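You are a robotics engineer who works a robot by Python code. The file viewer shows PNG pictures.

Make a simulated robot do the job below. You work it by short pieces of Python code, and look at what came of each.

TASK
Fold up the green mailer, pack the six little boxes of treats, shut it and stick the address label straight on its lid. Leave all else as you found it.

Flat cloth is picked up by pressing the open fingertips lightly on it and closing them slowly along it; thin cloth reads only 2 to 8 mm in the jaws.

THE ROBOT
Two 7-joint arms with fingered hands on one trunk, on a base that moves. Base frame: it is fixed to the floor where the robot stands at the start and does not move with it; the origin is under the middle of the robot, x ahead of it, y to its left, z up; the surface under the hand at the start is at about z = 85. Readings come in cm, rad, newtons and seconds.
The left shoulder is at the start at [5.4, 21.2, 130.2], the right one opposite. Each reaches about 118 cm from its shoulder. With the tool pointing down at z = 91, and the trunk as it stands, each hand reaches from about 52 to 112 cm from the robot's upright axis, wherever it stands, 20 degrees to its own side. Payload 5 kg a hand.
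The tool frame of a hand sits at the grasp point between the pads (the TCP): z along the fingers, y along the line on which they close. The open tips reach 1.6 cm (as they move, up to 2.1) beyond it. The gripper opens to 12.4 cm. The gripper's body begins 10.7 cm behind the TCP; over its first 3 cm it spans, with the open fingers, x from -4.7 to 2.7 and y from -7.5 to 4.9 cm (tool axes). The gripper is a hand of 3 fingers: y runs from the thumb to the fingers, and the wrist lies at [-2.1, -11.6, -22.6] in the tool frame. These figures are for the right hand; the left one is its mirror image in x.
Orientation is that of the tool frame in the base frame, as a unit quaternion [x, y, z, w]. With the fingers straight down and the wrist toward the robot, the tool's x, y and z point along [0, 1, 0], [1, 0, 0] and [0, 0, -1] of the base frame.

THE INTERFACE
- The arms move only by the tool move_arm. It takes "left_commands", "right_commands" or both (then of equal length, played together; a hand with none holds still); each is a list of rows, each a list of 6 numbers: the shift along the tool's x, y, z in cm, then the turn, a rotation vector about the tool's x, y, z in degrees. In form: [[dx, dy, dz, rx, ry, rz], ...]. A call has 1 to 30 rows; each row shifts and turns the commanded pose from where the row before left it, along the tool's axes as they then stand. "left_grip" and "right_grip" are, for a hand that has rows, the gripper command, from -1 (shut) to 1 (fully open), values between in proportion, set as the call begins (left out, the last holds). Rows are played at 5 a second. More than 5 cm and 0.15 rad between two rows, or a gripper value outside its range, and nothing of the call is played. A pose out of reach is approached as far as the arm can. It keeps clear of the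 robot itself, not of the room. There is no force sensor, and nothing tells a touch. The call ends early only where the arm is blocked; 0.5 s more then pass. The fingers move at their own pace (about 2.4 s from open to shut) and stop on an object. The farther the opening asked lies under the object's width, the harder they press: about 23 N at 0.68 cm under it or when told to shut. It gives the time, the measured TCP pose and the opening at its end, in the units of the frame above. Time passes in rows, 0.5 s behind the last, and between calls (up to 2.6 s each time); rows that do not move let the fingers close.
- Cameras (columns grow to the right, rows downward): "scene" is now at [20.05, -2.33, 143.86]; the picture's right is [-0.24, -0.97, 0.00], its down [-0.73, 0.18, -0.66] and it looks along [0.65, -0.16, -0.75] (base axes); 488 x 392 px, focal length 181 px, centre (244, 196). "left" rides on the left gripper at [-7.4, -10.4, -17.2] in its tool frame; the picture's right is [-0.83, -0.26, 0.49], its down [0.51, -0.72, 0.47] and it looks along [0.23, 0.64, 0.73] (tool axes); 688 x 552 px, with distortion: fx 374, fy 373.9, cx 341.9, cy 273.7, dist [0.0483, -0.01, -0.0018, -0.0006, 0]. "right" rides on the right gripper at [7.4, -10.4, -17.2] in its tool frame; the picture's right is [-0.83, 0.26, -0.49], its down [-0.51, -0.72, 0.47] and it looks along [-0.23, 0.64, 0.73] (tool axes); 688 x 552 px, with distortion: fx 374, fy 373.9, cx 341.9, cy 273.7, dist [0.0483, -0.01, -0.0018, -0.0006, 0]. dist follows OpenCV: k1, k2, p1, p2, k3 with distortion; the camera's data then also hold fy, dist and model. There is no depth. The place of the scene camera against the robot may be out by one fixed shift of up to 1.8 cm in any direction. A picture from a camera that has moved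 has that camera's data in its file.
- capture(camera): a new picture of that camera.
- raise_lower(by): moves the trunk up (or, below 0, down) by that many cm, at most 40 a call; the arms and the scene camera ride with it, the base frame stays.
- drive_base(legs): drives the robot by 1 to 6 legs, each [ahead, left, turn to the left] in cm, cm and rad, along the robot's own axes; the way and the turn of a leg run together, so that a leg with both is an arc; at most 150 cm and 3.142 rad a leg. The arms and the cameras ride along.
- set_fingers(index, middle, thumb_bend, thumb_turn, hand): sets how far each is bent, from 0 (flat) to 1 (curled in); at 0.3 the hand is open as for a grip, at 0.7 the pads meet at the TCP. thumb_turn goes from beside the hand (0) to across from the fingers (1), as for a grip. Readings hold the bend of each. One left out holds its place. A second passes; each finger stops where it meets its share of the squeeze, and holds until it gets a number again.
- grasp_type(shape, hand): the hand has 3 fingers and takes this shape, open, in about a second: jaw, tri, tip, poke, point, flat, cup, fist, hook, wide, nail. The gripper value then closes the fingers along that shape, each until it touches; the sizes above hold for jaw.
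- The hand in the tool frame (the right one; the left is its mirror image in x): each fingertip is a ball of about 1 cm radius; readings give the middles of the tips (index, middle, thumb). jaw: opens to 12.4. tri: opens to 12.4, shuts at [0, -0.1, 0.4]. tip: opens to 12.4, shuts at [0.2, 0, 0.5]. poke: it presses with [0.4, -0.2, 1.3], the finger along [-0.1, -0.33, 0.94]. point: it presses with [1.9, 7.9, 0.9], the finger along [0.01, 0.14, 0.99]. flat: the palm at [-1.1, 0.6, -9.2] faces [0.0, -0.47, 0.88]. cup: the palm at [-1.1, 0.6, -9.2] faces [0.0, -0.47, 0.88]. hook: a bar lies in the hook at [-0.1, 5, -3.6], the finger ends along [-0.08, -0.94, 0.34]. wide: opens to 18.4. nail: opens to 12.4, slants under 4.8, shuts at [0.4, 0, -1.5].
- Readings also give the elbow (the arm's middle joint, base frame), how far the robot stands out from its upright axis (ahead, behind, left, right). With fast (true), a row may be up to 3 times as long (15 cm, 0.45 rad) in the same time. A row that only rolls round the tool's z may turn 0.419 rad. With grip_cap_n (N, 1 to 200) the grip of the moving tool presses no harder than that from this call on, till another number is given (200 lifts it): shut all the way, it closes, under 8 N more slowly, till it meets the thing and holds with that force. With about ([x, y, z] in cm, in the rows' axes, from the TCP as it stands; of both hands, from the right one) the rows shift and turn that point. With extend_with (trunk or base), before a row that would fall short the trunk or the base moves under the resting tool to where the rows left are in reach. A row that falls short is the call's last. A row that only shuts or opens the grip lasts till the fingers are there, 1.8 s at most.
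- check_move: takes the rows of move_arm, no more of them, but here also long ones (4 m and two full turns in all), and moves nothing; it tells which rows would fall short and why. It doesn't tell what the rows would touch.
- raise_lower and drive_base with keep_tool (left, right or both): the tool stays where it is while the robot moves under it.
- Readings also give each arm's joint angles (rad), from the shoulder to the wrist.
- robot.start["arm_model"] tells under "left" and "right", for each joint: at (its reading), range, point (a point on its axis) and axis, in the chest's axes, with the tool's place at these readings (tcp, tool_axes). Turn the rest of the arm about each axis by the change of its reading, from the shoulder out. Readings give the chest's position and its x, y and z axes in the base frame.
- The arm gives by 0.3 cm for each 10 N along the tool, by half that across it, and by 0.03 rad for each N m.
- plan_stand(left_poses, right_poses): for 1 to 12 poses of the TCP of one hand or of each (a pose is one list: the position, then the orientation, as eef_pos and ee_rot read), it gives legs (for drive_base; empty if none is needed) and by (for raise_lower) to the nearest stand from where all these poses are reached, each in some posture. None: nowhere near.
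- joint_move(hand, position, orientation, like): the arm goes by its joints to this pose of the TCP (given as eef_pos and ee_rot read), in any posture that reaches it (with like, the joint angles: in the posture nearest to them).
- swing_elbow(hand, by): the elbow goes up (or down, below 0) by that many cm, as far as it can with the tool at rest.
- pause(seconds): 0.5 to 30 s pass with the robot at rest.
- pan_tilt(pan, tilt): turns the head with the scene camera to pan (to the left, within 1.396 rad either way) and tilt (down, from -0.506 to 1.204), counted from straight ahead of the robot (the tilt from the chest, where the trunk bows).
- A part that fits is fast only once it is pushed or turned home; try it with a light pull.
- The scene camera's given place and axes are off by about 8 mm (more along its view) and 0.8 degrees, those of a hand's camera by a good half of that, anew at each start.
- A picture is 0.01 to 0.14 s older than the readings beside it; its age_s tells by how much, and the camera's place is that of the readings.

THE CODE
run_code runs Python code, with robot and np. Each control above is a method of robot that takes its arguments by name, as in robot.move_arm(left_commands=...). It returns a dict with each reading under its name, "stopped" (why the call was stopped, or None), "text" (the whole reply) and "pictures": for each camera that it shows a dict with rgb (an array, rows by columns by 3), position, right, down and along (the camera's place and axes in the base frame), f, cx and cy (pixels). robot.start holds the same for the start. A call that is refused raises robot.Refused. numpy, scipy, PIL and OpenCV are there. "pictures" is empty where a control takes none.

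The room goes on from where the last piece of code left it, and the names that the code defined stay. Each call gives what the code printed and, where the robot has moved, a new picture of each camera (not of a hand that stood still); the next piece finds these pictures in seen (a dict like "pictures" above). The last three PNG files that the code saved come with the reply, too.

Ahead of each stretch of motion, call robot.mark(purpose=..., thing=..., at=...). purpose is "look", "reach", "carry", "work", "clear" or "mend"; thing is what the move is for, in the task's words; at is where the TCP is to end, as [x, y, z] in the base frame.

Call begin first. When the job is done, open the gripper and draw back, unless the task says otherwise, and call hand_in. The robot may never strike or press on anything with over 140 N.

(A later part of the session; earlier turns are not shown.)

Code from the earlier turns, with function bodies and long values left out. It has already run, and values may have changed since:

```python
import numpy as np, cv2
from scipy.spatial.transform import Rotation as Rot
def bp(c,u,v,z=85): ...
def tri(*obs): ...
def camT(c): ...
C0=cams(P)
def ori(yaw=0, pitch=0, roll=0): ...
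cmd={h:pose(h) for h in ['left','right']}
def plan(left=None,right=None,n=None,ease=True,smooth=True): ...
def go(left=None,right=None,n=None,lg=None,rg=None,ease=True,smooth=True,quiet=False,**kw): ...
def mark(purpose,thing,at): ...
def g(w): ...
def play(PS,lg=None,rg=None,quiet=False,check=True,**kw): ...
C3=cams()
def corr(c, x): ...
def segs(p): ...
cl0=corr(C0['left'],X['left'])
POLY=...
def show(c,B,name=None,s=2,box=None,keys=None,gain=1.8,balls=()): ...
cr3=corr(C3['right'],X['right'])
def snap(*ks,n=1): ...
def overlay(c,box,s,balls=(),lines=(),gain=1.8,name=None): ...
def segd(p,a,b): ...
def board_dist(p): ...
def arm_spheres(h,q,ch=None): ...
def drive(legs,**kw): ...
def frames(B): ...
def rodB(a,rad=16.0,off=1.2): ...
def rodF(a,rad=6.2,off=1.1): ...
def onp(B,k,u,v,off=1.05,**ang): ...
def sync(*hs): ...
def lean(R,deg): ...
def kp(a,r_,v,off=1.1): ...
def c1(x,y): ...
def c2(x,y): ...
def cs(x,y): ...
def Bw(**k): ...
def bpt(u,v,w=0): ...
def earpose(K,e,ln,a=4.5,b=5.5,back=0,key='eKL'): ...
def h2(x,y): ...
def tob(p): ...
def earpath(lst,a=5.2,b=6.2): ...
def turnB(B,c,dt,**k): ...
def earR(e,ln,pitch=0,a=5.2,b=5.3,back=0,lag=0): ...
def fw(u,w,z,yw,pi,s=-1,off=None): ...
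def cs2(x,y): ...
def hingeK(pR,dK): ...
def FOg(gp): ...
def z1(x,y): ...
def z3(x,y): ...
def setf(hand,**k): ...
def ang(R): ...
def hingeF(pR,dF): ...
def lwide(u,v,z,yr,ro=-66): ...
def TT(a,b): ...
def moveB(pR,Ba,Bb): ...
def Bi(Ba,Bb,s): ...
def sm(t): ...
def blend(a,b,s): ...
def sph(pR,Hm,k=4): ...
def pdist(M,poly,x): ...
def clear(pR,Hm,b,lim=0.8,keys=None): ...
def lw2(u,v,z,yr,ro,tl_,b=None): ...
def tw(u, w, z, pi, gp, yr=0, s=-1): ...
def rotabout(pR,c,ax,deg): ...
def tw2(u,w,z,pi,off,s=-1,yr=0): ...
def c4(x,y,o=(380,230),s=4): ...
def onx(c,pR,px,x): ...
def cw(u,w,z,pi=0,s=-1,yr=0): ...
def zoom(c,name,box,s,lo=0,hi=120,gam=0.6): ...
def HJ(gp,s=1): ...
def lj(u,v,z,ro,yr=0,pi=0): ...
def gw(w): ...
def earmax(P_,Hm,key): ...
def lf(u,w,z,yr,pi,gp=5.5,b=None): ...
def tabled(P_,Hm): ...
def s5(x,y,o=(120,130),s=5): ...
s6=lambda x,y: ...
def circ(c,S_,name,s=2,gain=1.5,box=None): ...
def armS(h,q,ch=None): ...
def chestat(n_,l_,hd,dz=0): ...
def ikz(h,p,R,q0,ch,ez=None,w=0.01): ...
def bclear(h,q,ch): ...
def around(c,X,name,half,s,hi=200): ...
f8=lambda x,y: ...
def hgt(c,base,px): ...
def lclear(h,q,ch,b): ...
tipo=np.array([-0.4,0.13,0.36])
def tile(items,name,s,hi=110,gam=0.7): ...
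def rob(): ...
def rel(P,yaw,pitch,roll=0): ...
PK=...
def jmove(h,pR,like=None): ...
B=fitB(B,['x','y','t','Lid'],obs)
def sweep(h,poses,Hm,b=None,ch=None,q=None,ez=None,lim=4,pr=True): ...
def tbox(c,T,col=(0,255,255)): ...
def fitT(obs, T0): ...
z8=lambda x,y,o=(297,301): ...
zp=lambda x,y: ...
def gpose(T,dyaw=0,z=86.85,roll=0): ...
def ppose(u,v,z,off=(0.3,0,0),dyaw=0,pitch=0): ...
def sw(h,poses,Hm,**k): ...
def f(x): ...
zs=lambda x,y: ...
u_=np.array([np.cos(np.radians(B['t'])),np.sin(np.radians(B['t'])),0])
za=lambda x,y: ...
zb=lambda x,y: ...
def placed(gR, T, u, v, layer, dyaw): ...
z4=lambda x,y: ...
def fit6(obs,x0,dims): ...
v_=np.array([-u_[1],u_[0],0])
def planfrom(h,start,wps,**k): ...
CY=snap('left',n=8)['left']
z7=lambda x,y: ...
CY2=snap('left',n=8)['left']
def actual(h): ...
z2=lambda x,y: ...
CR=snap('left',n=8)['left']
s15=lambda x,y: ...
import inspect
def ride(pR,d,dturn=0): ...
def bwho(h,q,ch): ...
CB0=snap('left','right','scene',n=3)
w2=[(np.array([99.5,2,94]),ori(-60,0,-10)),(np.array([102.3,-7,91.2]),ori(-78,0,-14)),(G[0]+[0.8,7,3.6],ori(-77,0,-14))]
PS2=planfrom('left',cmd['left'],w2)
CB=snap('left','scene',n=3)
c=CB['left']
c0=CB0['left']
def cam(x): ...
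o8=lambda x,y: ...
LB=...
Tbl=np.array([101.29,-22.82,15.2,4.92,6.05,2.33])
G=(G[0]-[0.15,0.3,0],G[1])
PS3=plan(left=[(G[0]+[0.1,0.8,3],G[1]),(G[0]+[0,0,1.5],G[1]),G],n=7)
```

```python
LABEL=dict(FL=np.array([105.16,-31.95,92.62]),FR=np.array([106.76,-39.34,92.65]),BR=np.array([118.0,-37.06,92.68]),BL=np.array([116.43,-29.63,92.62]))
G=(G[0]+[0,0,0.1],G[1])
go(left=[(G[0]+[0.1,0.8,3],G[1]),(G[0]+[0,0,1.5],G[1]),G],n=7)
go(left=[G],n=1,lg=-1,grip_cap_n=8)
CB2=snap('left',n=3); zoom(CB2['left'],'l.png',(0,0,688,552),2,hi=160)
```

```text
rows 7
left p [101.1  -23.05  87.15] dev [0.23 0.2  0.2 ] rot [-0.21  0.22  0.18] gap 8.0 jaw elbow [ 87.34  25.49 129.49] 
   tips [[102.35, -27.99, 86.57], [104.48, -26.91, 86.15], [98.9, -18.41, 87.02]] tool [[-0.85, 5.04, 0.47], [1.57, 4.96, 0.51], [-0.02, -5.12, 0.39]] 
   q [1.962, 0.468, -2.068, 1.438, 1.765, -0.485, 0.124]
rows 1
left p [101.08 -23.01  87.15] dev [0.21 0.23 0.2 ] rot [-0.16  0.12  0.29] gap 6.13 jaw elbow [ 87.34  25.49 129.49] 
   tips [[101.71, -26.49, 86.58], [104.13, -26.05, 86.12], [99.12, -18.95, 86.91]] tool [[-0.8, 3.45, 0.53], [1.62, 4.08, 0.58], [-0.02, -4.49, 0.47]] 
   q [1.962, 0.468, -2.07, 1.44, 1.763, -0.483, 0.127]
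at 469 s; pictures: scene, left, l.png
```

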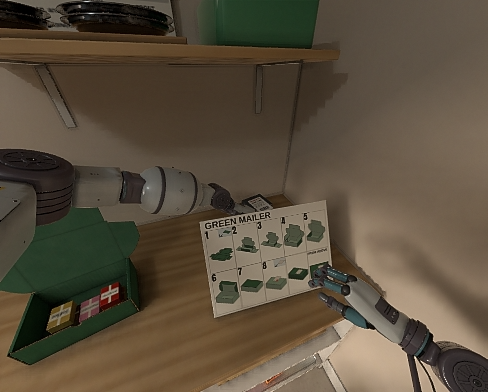

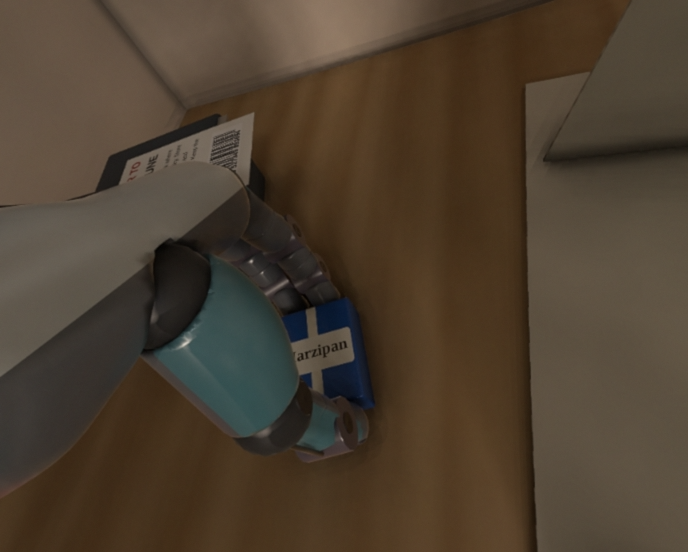

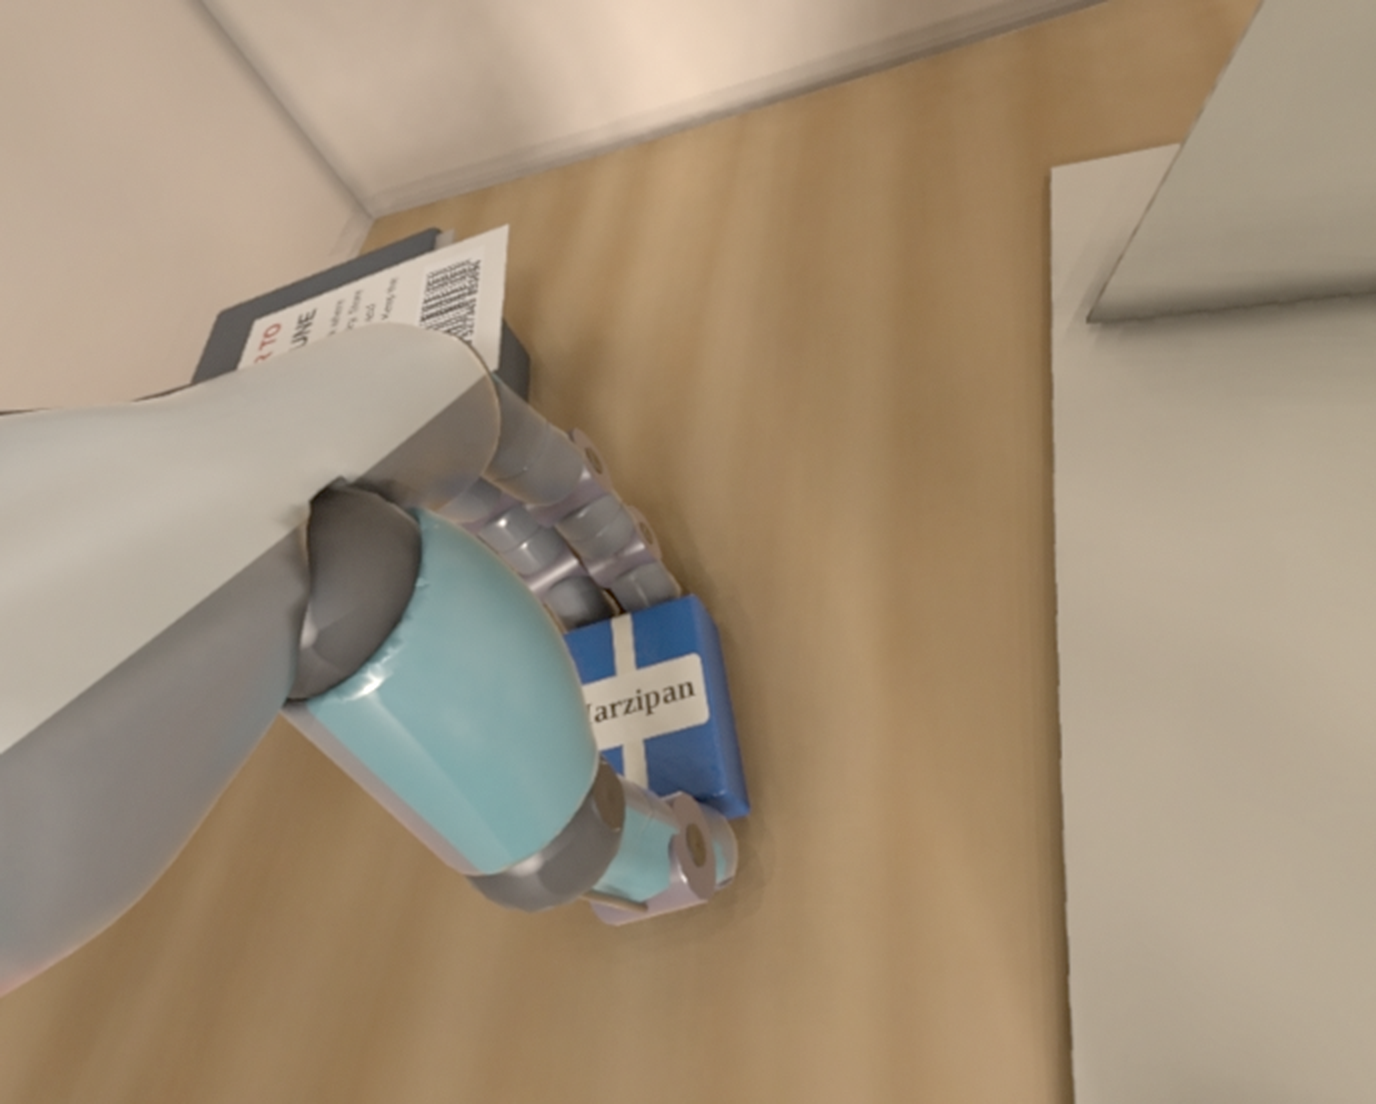

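```python
c=CB2['left']
print(bp(c,*h2(694,595),z=87.38),bp(c,*h2(750,812),z=85.05),bp(c,*h2(566,632),z=87.38))
gR=actual('left')
PL=placed(gR,Tbl,-0.6,-0.15,1,-90); print(PL[0],ang(PL[1]))
Rm=PL[1]
wc=[(G[0]+[0.2,0.5,2.5],G[1]),(G[0]+[1,7,3.8],ori(-77,0,-14)),(np.array([102.3,-7,91.4]),ori(-76,0,-14)),(np.array([99.3,2,94.3]),ori(-58,0,-11)),(np.array([91,11,98]),ori(-28,0,-10)),(np.array([86.5,23,99]),ori(-2,0,-11)),(PL[0]+[-1,-1,8.5],Rm)]
PSc=planfrom('left',cmd['left'],wc)
q=sweep('left',PSc,HJ(6.1,-1))
q=sweep('left',planfrom('left',PSc[-1],[(PL[0]+[0,0,4],Rm),PL],n=4),HJ(7.6,-1),q=q)
```

```text
[ 99.82 -26.28  87.38] [ 98.21 -20.41  85.05] [104.08 -25.18  87.38]
[88.36 33.38 89.52] [  9.5  -0.  -12. ]
0 [101.1 -22.7  89.5] [-74.8  -0.  -12. ] e0.0 el [ 87.  26. 131.] q5 -0.51 arm 12.6 fR 4 bd 3.4 hand ('table:m0.00', 2.47)
1 [101.5 -20.3  90.3] [-75.8  -0.  -12.9] e0.0 el [ 87.  29. 131.] q5 -0.54 arm 11.0 fR 4 bd 4.1 hand ('table:m0.00', 3.25)
2 [101.9 -16.2  90.7] [-77.  -0. -14.] e0.0 el [ 86.  33. 130.] q5 -0.58 arm 8.1 T 5 bd 4.4 hand ('table:m0.00', 3.68)
3 [102.1 -12.3  91. ] [-76.6   0.  -14. ] e0.0 el [ 85.  36. 130.] q5 -0.59 arm 5.6 T 5 bd 4.2 hand ('table:m0.00', 3.96)
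4 [102.3  -8.2  91.3] [-76.1   0.  -14. ] e0.0 el [ 84.  40. 131.] q5 -0.60 arm 3.2 T 4 bd 4.4 hand None
5 [101.9  -4.1  92. ] [-70.7  -0.1 -13.1] e0.0 el [ 83.  43. 132.] q5 -0.56 arm 2.5 T 4 bd 4.9 hand None
6 [100.4  -0.2  93.4] [-63.   -0.1 -11.8] e0.0 el [ 80.  48. 134.] q5 -0.55 arm 3.8 T 3 bd 5.8 hand None
7 [98.6  3.1 94.7] [-55.   -0.  -10.9] e0.0 el [ 77.  52. 134.] q5 -0.61 arm 6.3 T 3 bd 7.3 hand None
8 [96.4  5.5 95.9] [-46.9  -0.1 -10.6] e0.0 el [ 75.  55. 133.] q5 -0.71 arm 6.6 fR 14 bd 8.8 hand None
9 [93.9  7.7 97. ] [-38.7  -0.1 -10.4] e0.0 el [ 73.  57. 133.] q5 -0.82 arm 6.2 fR 15 bd 10.5 hand None
10 [91.6 10.1 97.8] [-30.7  -0.  -10.1] e0.0 el [ 70.  59. 132.] q5 -0.93 arm 6.3 fR 15 bd 11.9 hand None
11 [89.8 13.  98.3] [-22.9   0.  -10.2] e0.0 el [ 68.  61. 131.] q5 -1.03 arm 7.0 fR 15 bd 14.4 hand None
12 [88.1 16.3 98.7] [-15.3   0.1 -10.5] e0.0 el [ 64.  64. 131.] q5 -1.11 arm 8.3 fR 15 bd 16.9 hand None
13 [86.9 19.8 98.9] [ -8.2   0.  -10.8] e0.0 el [ 61.  65. 130.] q5 -1.17 arm 9.1 Lid 15 bd 19.2 hand ('SR:m0.00', 3.82)
14 [86.5 23.2 99. ] [ -1.7   0.  -11. ] e0.1 el [ 58.  67. 129.] q5 -1.22 arm 9.1 Lid 15 bd 21.2 hand None
15 [86.6 26.5 98.8] [  2.5   0.  -11.4] e0.0 el [ 54.  68. 128.] q5 -1.22 arm 8.8 Lid 15 bd 23.4 hand None
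16 [86.9 29.6 98.4] [  6.3   0.  -11.7] e0.0 el [ 52.  69. 128.] q5 -1.22 arm 8.1 Lid 15 bd 25.5 hand None
17 [87.4 32.4 98. ] [  9.5  -0.  -12. ] e0.0 el [ 49.  69. 127.] q5 -1.20 arm 7.2 Lid 15 bd 27.4 hand ('Lid:i2.00', 3.69)
0 [87.9 32.9 96.3] [  9.5  -0.  -12. ] e0.0 el [ 50.  69. 127.] q5 -1.16 arm 6.3 Lid 15 bd 27.5 hand ('Lid:i2.00', 2.37)
1 [88.4 33.4 93.9] [  9.5  -0.  -12. ] e0.0 el [ 50.  69. 127.] q5 -1.12 arm 5.4 Lid 15 bd 27.4 hand ('Lid:i2.00', 1.48)
2 [88.4 33.4 91.4] [  9.5  -0.  -12. ] e0.0 el [ 51.  69. 128.] q5 -1.08 arm 5.0 Lid 15 bd 27.0 hand ('Lid:i2.00', 1.06)
3 [88.4 33.4 89.5] [  9.5  -0.  -12. ] e0.0 el [ 52.  69. 128.] q5 -1.05 arm 4.7 Lid 15 bd 26.8 hand ('K:i2.00', 0.75)
at 469 s; pictures: none, as the robot has not moved
```

```python
mark('carry','blue box of treats',PL[0])
wc[-1]=(PL[0]+[-0.8,-1.2,7.8],Rm); wc.append((PL[0]+[-0.1,0,3.6],Rm))
PSc=planfrom('left',cmd['left'],wc)
Hm=HJ(6.1,-1)
for p,R in PSc[-7:]: print(p.round(1),tob(p).round(1) if False else '',clear((p,R),Hm,B,2.5))
play({'left':PSc})
C=snap('left','scene',n=2); zoom(C['left'],'l.png',(0,0,688,552),2,hi=160); zoom(C['scene'],'s.png',(0,200,200,392),5)
```

```text
[88.1 16.5 98.7]  {}
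[86.8 20.1 98.9]  {}
[86.5 23.8 99. ]  {}
[86.9 28.1 98.6]  {}
[87.4 31.5 97.7]  {}
[87.8 32.9 96.1]  {}
[88.3 33.4 93.1]  {'K:i1.25': 2.5, 'Lid:i2.00': 1.82, 'Lid:m2.00': 2.15, 'F:t0.50': 2.17}
rows 19
left p [88.05 33.46 93.15] dev [-0.21  0.08  0.03] rot [-0.17  0.13  0.59] gap 5.81 jaw elbow [ 49.92  69.08 126.77] 
   tips [[91.57, 33.76, 92.56], [91.17, 36.14, 92.22], [84.05, 32.05, 92.94]] tool [[-0.8, 3.45, 0.53], [1.6, 3.87, 0.48], [0.06, -4.23, 0.44]] 
   q [2.162, 1.763, -2.173, 2.363, 0.66, -1.117, 1.592]
at 474 s; pictures: scene, left, l.png, s.png
```

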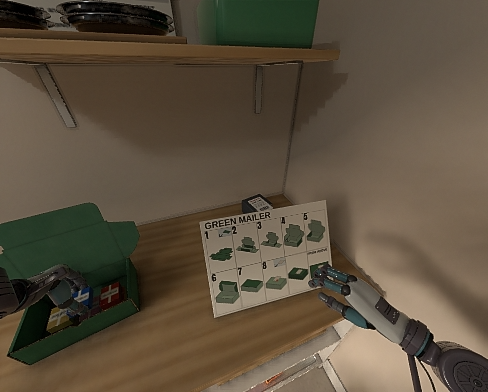

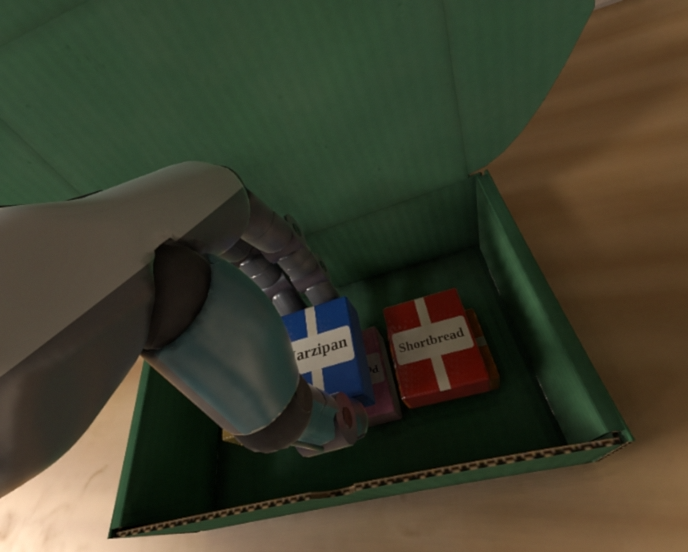

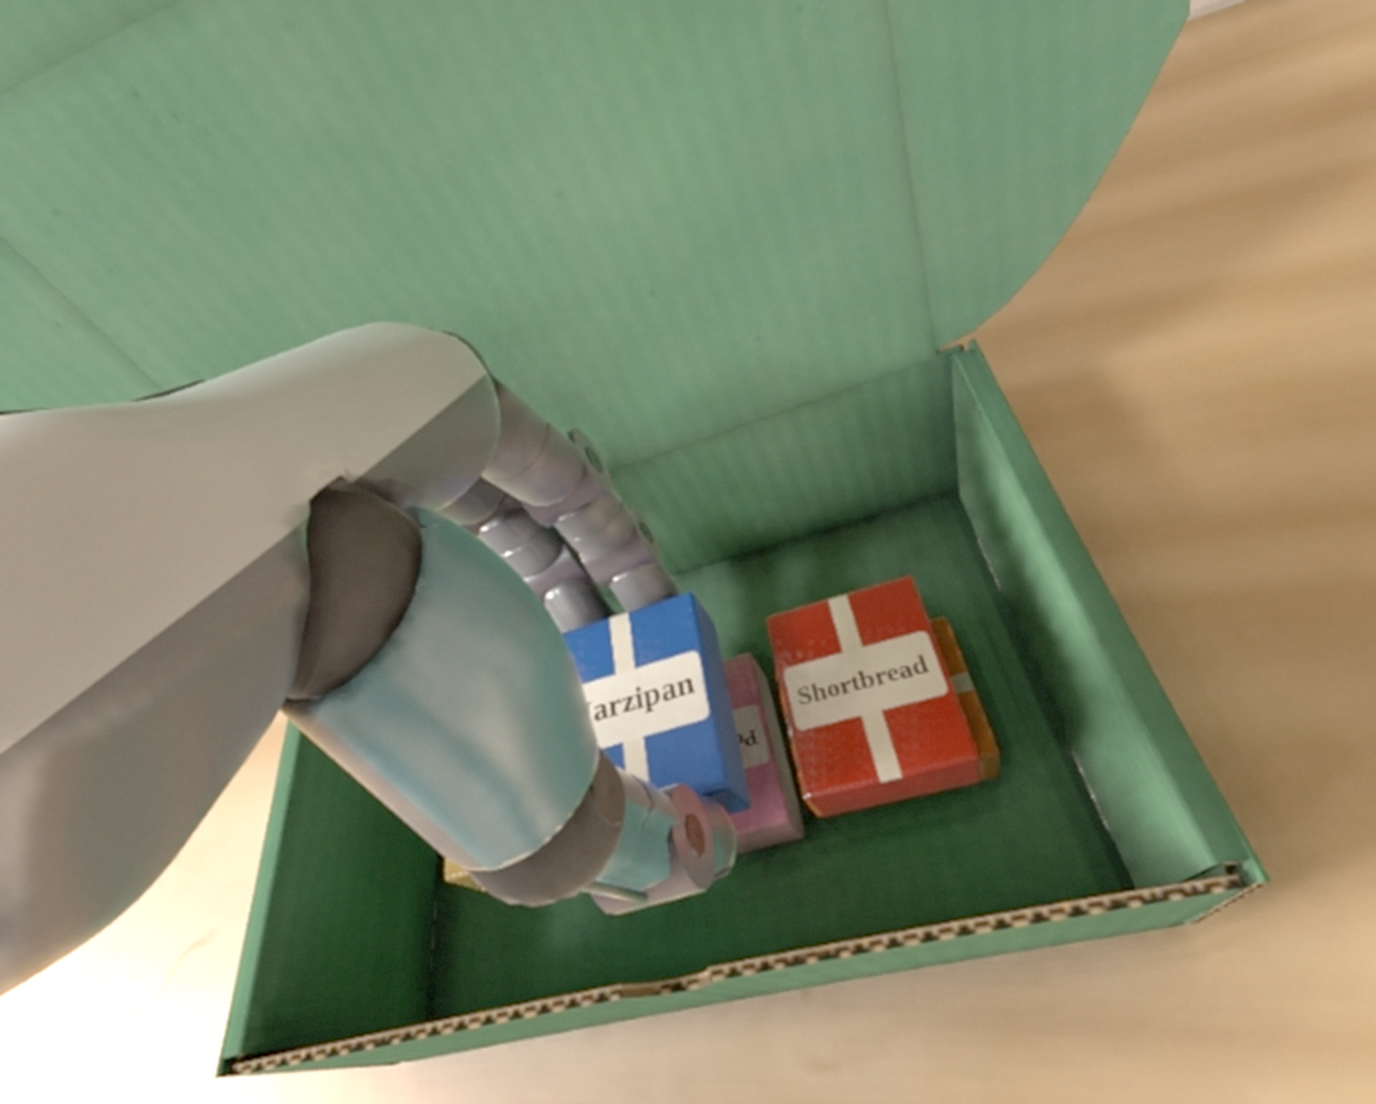

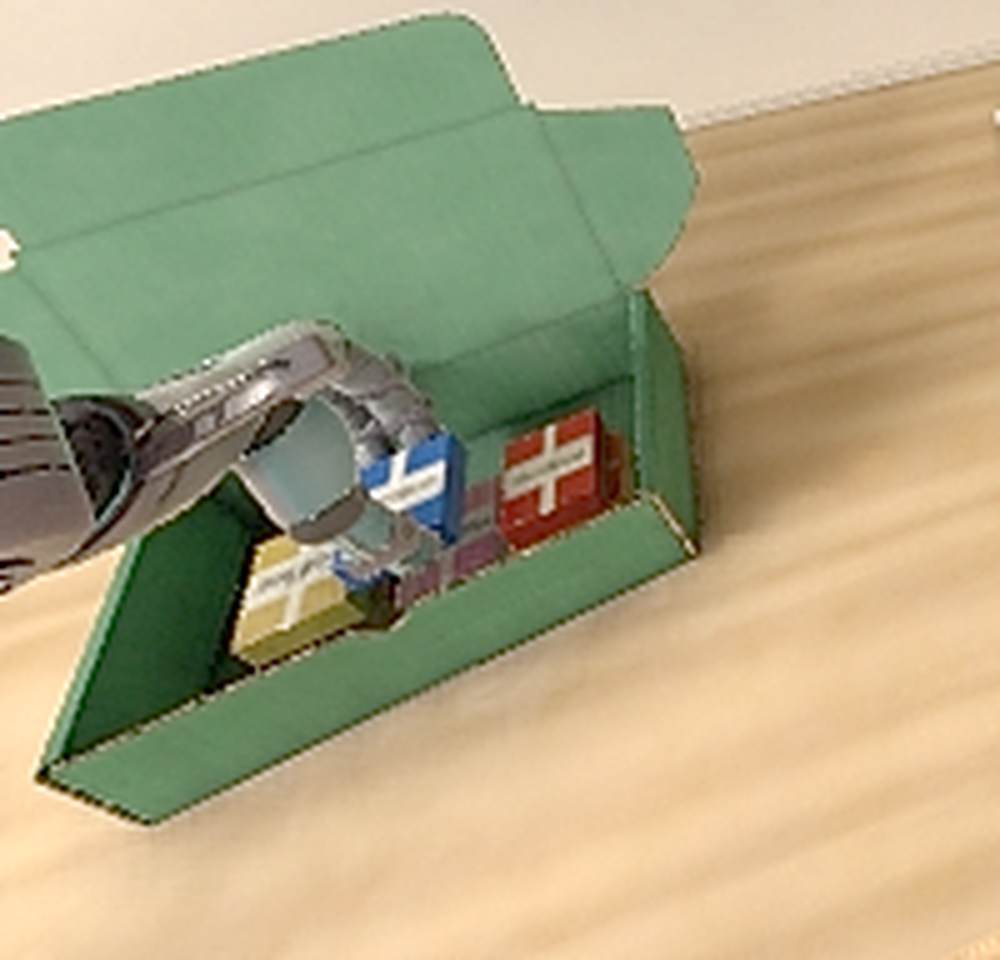

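```python
c=C['left']
zt=85.05+0.25+2.32*2
for nm,(x,y),z in [('red BL',(768,617),zt),('red FL',(805,797),zt),('red BR',(911,577),zt),('red FR',(978,760),zt),('blue BR top',(693,594),93.15+0.23),('blue FR bot',(750,806),93.15-2.1),('yel FL',(445,868),zt),('pink BR',(752,655),zt-2.32),('box FR',(1267,879),93.11),('box FL',(218,1076),93.11),('box BR',(975,340),93.11)]:
    X=bp(c,*h2(x,y),z=z); d=X-bpt(0,0,0); print(nm,X,round(d@u_,2),round(d@v_,2))
cs=C['scene']
for nm,(x,y) in [('yel FL',(232,650)),('yel FR',(345,600)),('red FL',(500,528)),('red FR',(597,480))]:
    X=bp(cs,*s5(x,y,(0,200),5),z=zt); d=X-bpt(0,0,0); print(nm,X,round(d@u_,2),round(d@v_,2))
print(u_,v_)
```

```text
red BL [91.58 30.63 89.94] 2.25 -3.65
red FL [85.5  29.69 89.94] -3.91 -3.58
red BR [92.38 25.77 89.94] 2.23 -8.58
red FR [86.28 24.73 89.94] -3.96 -8.59
blue BR top [90.94 32.16 93.38] 1.87 -2.04
blue FR bot [85.05 31.08 91.05] -4.12 -2.13
yel FL [83.88 41.91 89.94] -3.48 8.75
pink BR [91.29 31.84 87.62] 2.16 -2.41
box FR [82.72 19.87 93.11] -8.26 -12.81
box FL [78.37 45.52 93.11] -8.32 13.21
box BR [99.1  22.64 93.11] 8.35 -12.78
yel FL [83.9  41.27 89.94] -3.57 8.11
yel FR [84.7  36.48 89.94] -3.58 3.26
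red FL [86.13 29.3  89.94] -3.35 -4.06
red FR [87.32 24.38 89.94] -2.98 -9.11
[0.99 0.17 0.  ] [-0.17  0.99  0.  ]
at 474 s; pictures: none, as the robot has not moved
```

```python
PL2=(PL[0]-0.25*v_+0.2*u_+[0,0,0.02],Rm)
go(left=[PL2],n=4)
mark('clear','blue box of treats',PL2[0])
go(left=[PL2],n=1,lg=g(7.6))
C=snap('left','scene',n=2); zoom(C['left'],'l.png',(0,0,688,552),2,hi=160); zoom(C['scene'],'s.png',(0,200,200,392),5)
print(PK,tipo); print({k:np.round(POLY[k],2).tolist() for k in ('Lid','T','fL','fR','F')}); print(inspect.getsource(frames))
```

```text
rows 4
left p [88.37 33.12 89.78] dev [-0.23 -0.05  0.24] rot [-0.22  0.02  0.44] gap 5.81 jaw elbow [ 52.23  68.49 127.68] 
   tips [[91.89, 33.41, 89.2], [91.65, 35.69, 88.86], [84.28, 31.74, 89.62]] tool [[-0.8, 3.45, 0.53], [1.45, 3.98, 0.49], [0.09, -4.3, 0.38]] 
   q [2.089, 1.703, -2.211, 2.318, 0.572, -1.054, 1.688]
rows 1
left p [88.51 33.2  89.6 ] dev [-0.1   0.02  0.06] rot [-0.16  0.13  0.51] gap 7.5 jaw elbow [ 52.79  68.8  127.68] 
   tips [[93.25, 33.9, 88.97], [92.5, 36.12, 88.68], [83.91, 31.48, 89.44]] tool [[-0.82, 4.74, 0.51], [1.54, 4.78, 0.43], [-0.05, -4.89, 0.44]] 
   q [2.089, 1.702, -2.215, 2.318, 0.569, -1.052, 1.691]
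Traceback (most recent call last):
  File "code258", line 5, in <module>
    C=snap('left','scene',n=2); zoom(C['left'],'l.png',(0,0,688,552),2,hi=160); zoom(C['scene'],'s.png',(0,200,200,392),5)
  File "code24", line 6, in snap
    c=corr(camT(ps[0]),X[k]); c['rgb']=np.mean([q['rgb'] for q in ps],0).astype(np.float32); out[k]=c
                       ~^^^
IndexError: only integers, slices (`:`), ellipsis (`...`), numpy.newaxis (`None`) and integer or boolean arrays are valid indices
at 476 s; pictures: scene, left
```

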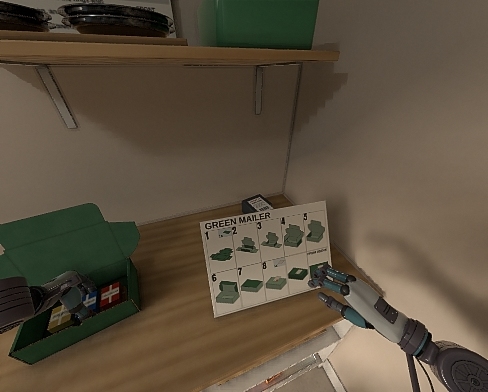

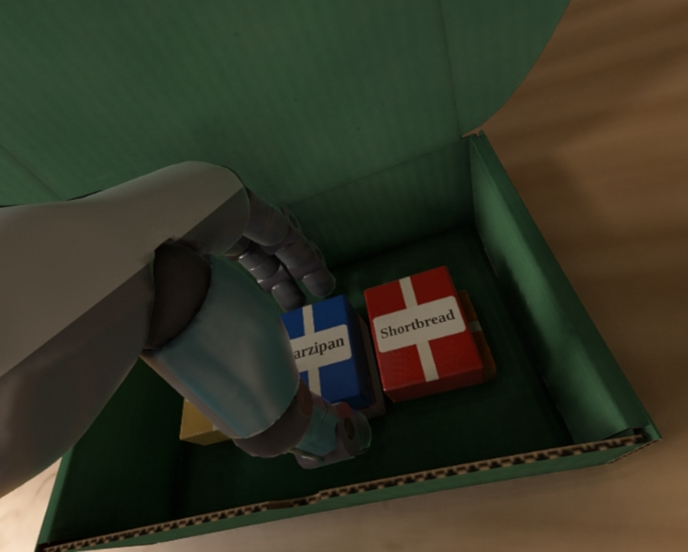

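```python
def getx(raw,cor):
    Bm=np.array([raw['right'],raw['down'],raw['along']]).T; U,_,Vt=np.linalg.svd(Bm); Bm=U@Vt
    B2=np.array([cor['right'],cor['down'],cor['along']]).T
    return np.r_[Rot.from_matrix(Bm.T@B2).as_rotvec(),Bm.T@(np.array(cor['position'])-np.array(raw['position']))]
np.set_printoptions(precision=4,suppress=True)
raws=[];cors=[]
def walk(nm,v,d=0):
    if isinstance(v,dict):
        if 'position' in v and 'along' in v and 'rgb' in v:
            (cors if v['rgb'].dtype==np.float32 else raws).append((nm,v))
        elif d<3:
            for k,x in v.items(): walk(nm+'.'+str(k),x,d+1)
for k,v in list(globals().items()):
    if k not in('raws','cors'): walk(k,v)
print(len(raws),len(cors))
for n1,a in raws:
    for n2,b in cors:
        if a['rgb'].shape==b['rgb'].shape:
            for a2 in (camT(a),a):
                x=getx(a2,b)
                if np.abs(x[:3]).max()<0.03 and np.abs(x[3:]).max()<1.5 and np.abs(a['rgb'].astype(float)-b['rgb']).mean()<3: print(n1,n2,x,round(np.abs(a['rgb'].astype(float)-b['rgb']).mean(),2))
```

```text
34 55
at 476 s; pictures: none, as the robot has not moved
```

```python
print([(n,v['rgb'].shape[0],v['rgb'].dtype.name) for n,v in raws]); print([n for n,v in cors])
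for n1,a in raws:
    for n2,b in cors+raws:
        if a['rgb'].shape==b['rgb'].shape and n1!=n2:
            for a2 in (camT(a),a):
                x=getx(a2,b)
                if 1e-5<np.abs(x[:3]).max()<0.03 and np.abs(x[3:]).max()<1.5 and ('scene' not in n1 or n1.startswith('r.') or n1.startswith('seen')): print(n1,n2,x,round(np.abs(a['rgb'].astype(float)-b['rgb']).mean(),2))
```

```text
[('seen.scene', 392, 'uint8'), ('seen.right', 552, 'uint8'), ('seen.left', 552, 'uint8'), ('S.pictures.scene', 392, 'uint8'), ('S.pictures.right', 552, 'uint8'), ('S.pictures.left', 552, 'uint8'), ('P.scene', 392, 'uint8'), ('P.right', 552, 'uint8'), ('P.left', 552, 'uint8'), ('L', 552, 'uint8'), ('Rr', 552, 'uint8'), ('C0.scene', 392, 'uint8'), ('C0.right', 552, 'uint8'), ('C0.left', 552, 'uint8'), ('C2.scene', 392, 'uint8'), ('C2.right', 552, 'uint8'), ('C2.left', 552, 'uint8'), ('ct', 552, 'uint8'), ('C3.scene', 392, 'uint8'), ('C3.right', 552, 'uint8'), ('C3.left', 552, 'uint8'), ('C4.scene', 392, 'uint8'), ('C4.right', 552, 'uint8'), ('C4.left', 552, 'uint8'), ('rr.pictures.scene', 392, 'uint8'), ('rr.pictures.right', 552, 'uint8'), ('rr.pictures.left', 552, 'uint8'), ('cl0', 552, 'uint8'), ('cr3', 552, 'uint8'), ('l1', 552, 'uint8'), ('l0', 552, 'uint8'), ('l3', 552, 'uint8'), ('r2', 552, 'uint8'), ('r3', 552, 'uint8')]
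['Sc', 'c', 'C1.left', 'C1.right', 'c0', 'cl', 'cr', 'C.left', 'C.scene', 'C5.left', 'C5.right', 'C5.scene', 'C6.left', 'C6.right', 'C6.scene', 'Ca.left', 'sc', 'cs', 'cl2', 'cl3', 'cl4', 'cr4', 'cl5', 'cr5', 'cl6', 'cr6', 'cl7', 'cr7', 'cl8', 'cr8', 'cl9', 'cr9', 'Cs.scene', 'Cs.right', 'cS', 'CA.left', 'CA.right', 'CB.left', 'CB.scene', 'L_', 'R_', 'CP.left', 'CP.right', 'S_c', 'CT', 'CG', 'L2_', 'CY', 'CY2', 'CR', 'CR2', 'CB0.left', 'CB0.right', 'CB0.scene', 'CB2.left']
seen.scene C.scene [ 0.0012  0.0031  0.0095  0.2444  0.3054 -1.2206] 3.92
seen.scene cs [ 0.0012  0.0031  0.0095  0.2444  0.3054 -1.2206] 3.92
seen.scene CB.scene [ 0.0008  0.0029  0.0097  0.2782  0.2963 -1.1195] 7.71
seen.scene CB0.scene [ 0.0012  0.0033  0.0093  0.1992  0.4317 -0.9625] 8.2
seen.right CB0.right [-0.0048  0.0009  0.0022 -0.1858  0.4493  0.1114] 4.95
S.pictures.left cl0 [-0.0022  0.0043 -0.0035  0.5087 -0.1026 -1.106 ] 0.0
S.pictures.left l0 [-0.0022  0.0043 -0.0035  0.5087 -0.1026 -1.106 ] 0.0
P.left cl0 [-0.0022  0.0043 -0.0035  0.5087 -0.1026 -1.106 ] 0.0
P.left l0 [-0.0022  0.0043 -0.0035  0.5087 -0.1026 -1.106 ] 0.0
L cl0 [-0.0022  0.0043 -0.0035  0.5087 -0.1026 -1.106 ] 0.0
L l0 [-0.0022  0.0043 -0.0035  0.5087 -0.1026 -1.106 ] 0.0
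C0.left cl0 [-0.0022  0.0043 -0.0035  0.5087 -0.1026 -1.106 ] 0.0
C0.left l0 [-0.0022  0.0043 -0.0035  0.5087 -0.1026 -1.106 ] 0.0
C2.right r2 [-0.0022  0.0012  0.0036 -0.2522  0.4465  0.2031] 0.0
C3.right C4.right [-0.0043 -0.0027 -0.0034 -1.0198  1.3618  0.3669] 8.78
C3.right cr3 [-0.0022  0.0012  0.0036 -0.2522  0.4465  0.2031] 0.0
C3.right r3 [-0.0022  0.0012  0.0036 -0.2522  0.4465  0.2031] 0.0
C3.left C4.left [-0.0027  0.0032  0.0026  0.0713  0.0297 -0.2043] 3.11
C3.left l3 [-0.0022  0.0043 -0.0035  0.5087 -0.1026 -1.106 ] 0.0
C4.right C3.right [ 0.0043  0.0027  0.0034  1.0234 -1.3568 -0.3755] 8.78
C4.right cr3 [ 0.0021  0.0039  0.0071  0.7703 -0.912  -0.1698] 8.78
C4.right r3 [ 0.0021  0.0039  0.0071  0.7703 -0.912  -0.1698] 8.78
C4.left C3.left [ 0.0027 -0.0032 -0.0026 -0.072  -0.0301  0.204 ] 3.11
C4.left l3 [ 0.0005  0.0012 -0.0061  0.4399 -0.131  -0.9007] 3.11
rr.pictures.left cl0 [-0.0022  0.0043 -0.0035  0.5087 -0.1026 -1.106 ] 0.0
rr.pictures.left l0 [-0.0022  0.0043 -0.0035  0.5087 -0.1026 -1.106 ] 0.0
cl0 C0.left [ 0.0022 -0.0043  0.0035 -0.5138  0.0984  1.104 ] 0.0
cr3 C3.right [ 0.0022 -0.0012 -0.0036  0.2508 -0.447  -0.2037] 0.0
cr3 C4.right [-0.0021 -0.0039 -0.0071 -0.7645  0.9178  0.1649] 8.78
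l0 C0.left [ 0.0022 -0.0043  0.0035 -0.5138  0.0984  1.104 ] 0.0
l3 C3.left [ 0.0022 -0.0043  0.0035 -0.5138  0.0984  1.104 ] 0.0
l3 C4.left [-0.0005 -0.0012  0.0061 -0.4418  0.1288  0.9001] 3.11
r2 C2.right [ 0.0022 -0.0012 -0.0036  0.2508 -0.447  -0.2037] 0.0
r3 C3.right [ 0.0022 -0.0012 -0.0036  0.2508 -0.447  -0.2037] 0.0
r3 C4.right [-0.0021 -0.0039 -0.0071 -0.7645  0.9178  0.1649] 8.78
at 476 s; pictures: none, as the robot has not moved
```

```python
XCAL={'left':getx(C0['left'],cl0),'right':getx(C3['right'],cr3),'scene':np.array([0.0011,0.0031,0.0095,0.24,0.33,-1.15])}
def snap(*ks,n=1):
    out={}
    for k in ks or ('left','right','scene'):
        ps=[robot.capture(camera=k)['pictures'][k] for i in range(n)]
        c=corr(camT(ps[0]),XCAL[k]); c['rgb']=np.mean([q['rgb'] for q in ps],0).astype(np.float32); out[k]=c
    return out
np.set_printoptions(precision=2,suppress=True)
C=snap('left','scene',n=2); show(C['left'],B,'l.png',2,gain=2.0); zoom(C['scene'],'s.png',(0,200,200,392),5)
print(PK,tipo); print({k:np.round(POLY[k],2).tolist() for k in ('Lid','T','fL','fR','F')})
```

```text
{'i': [(-0.42, 0.15, 0.35, 1), (-0.5, 1.2, -1.5, 1.05), (-0.6, 2.9, -4, 1.15), (-0.5, 4.8, -9, 1.5)], 'm': [(1.27, -0.4, -5.7, 1), (1.5, 1.5, -4, 1.1), (1.8, 4.2, -4.3, 1.2), (1.9, 4.8, -9, 1.5)], 't': [(-0.9, -0.46, -4.96, 1.05), (-0.6, -2.4, -3.6, 1.25), (0, -5.2, -5.6, 1.5), (0, -3.9, -9, 1.95), (-0.5, -3.3, -12.3, 2), (1.2, -5.5, -13, 2.5), (1.5, -7.5, -18, 4.3), (2.1, -11.6, -22.6, 5.2)]} [-0.4   0.13  0.36]
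{'Lid': [[0.0, -11.75], [15.85, -11.75], [15.85, 11.75], [0.0, 11.75]], 'T': [[0.0, -11.25], [5.8, -11.25], [7.1, -9.9], [7.1, 9.9], [5.8, 11.25], [0.0, 11.25]], 'fL': [[0.2, 0.0], [0.9, 1.8], [2.3, 3.6], [4.3, 5.3], [6.9, 6.84], [12.8, 6.84], [15.3, 0.0]], 'fR': [[0.2, 0.0], [0.9, -1.8], [2.3, -3.6], [4.3, -5.3], [6.9, -6.84], [12.8, -6.84], [15.3, 0.0]], 'F': [[0.0, -12.5], [-7.84, -12.5], [-7.84, -1.1], [-6.8, 0.0], [-7.84, 1.1], [-7.84, 12.5], [0.0, 12.5]]}
at 476 s; pictures: l.png, s.png
```

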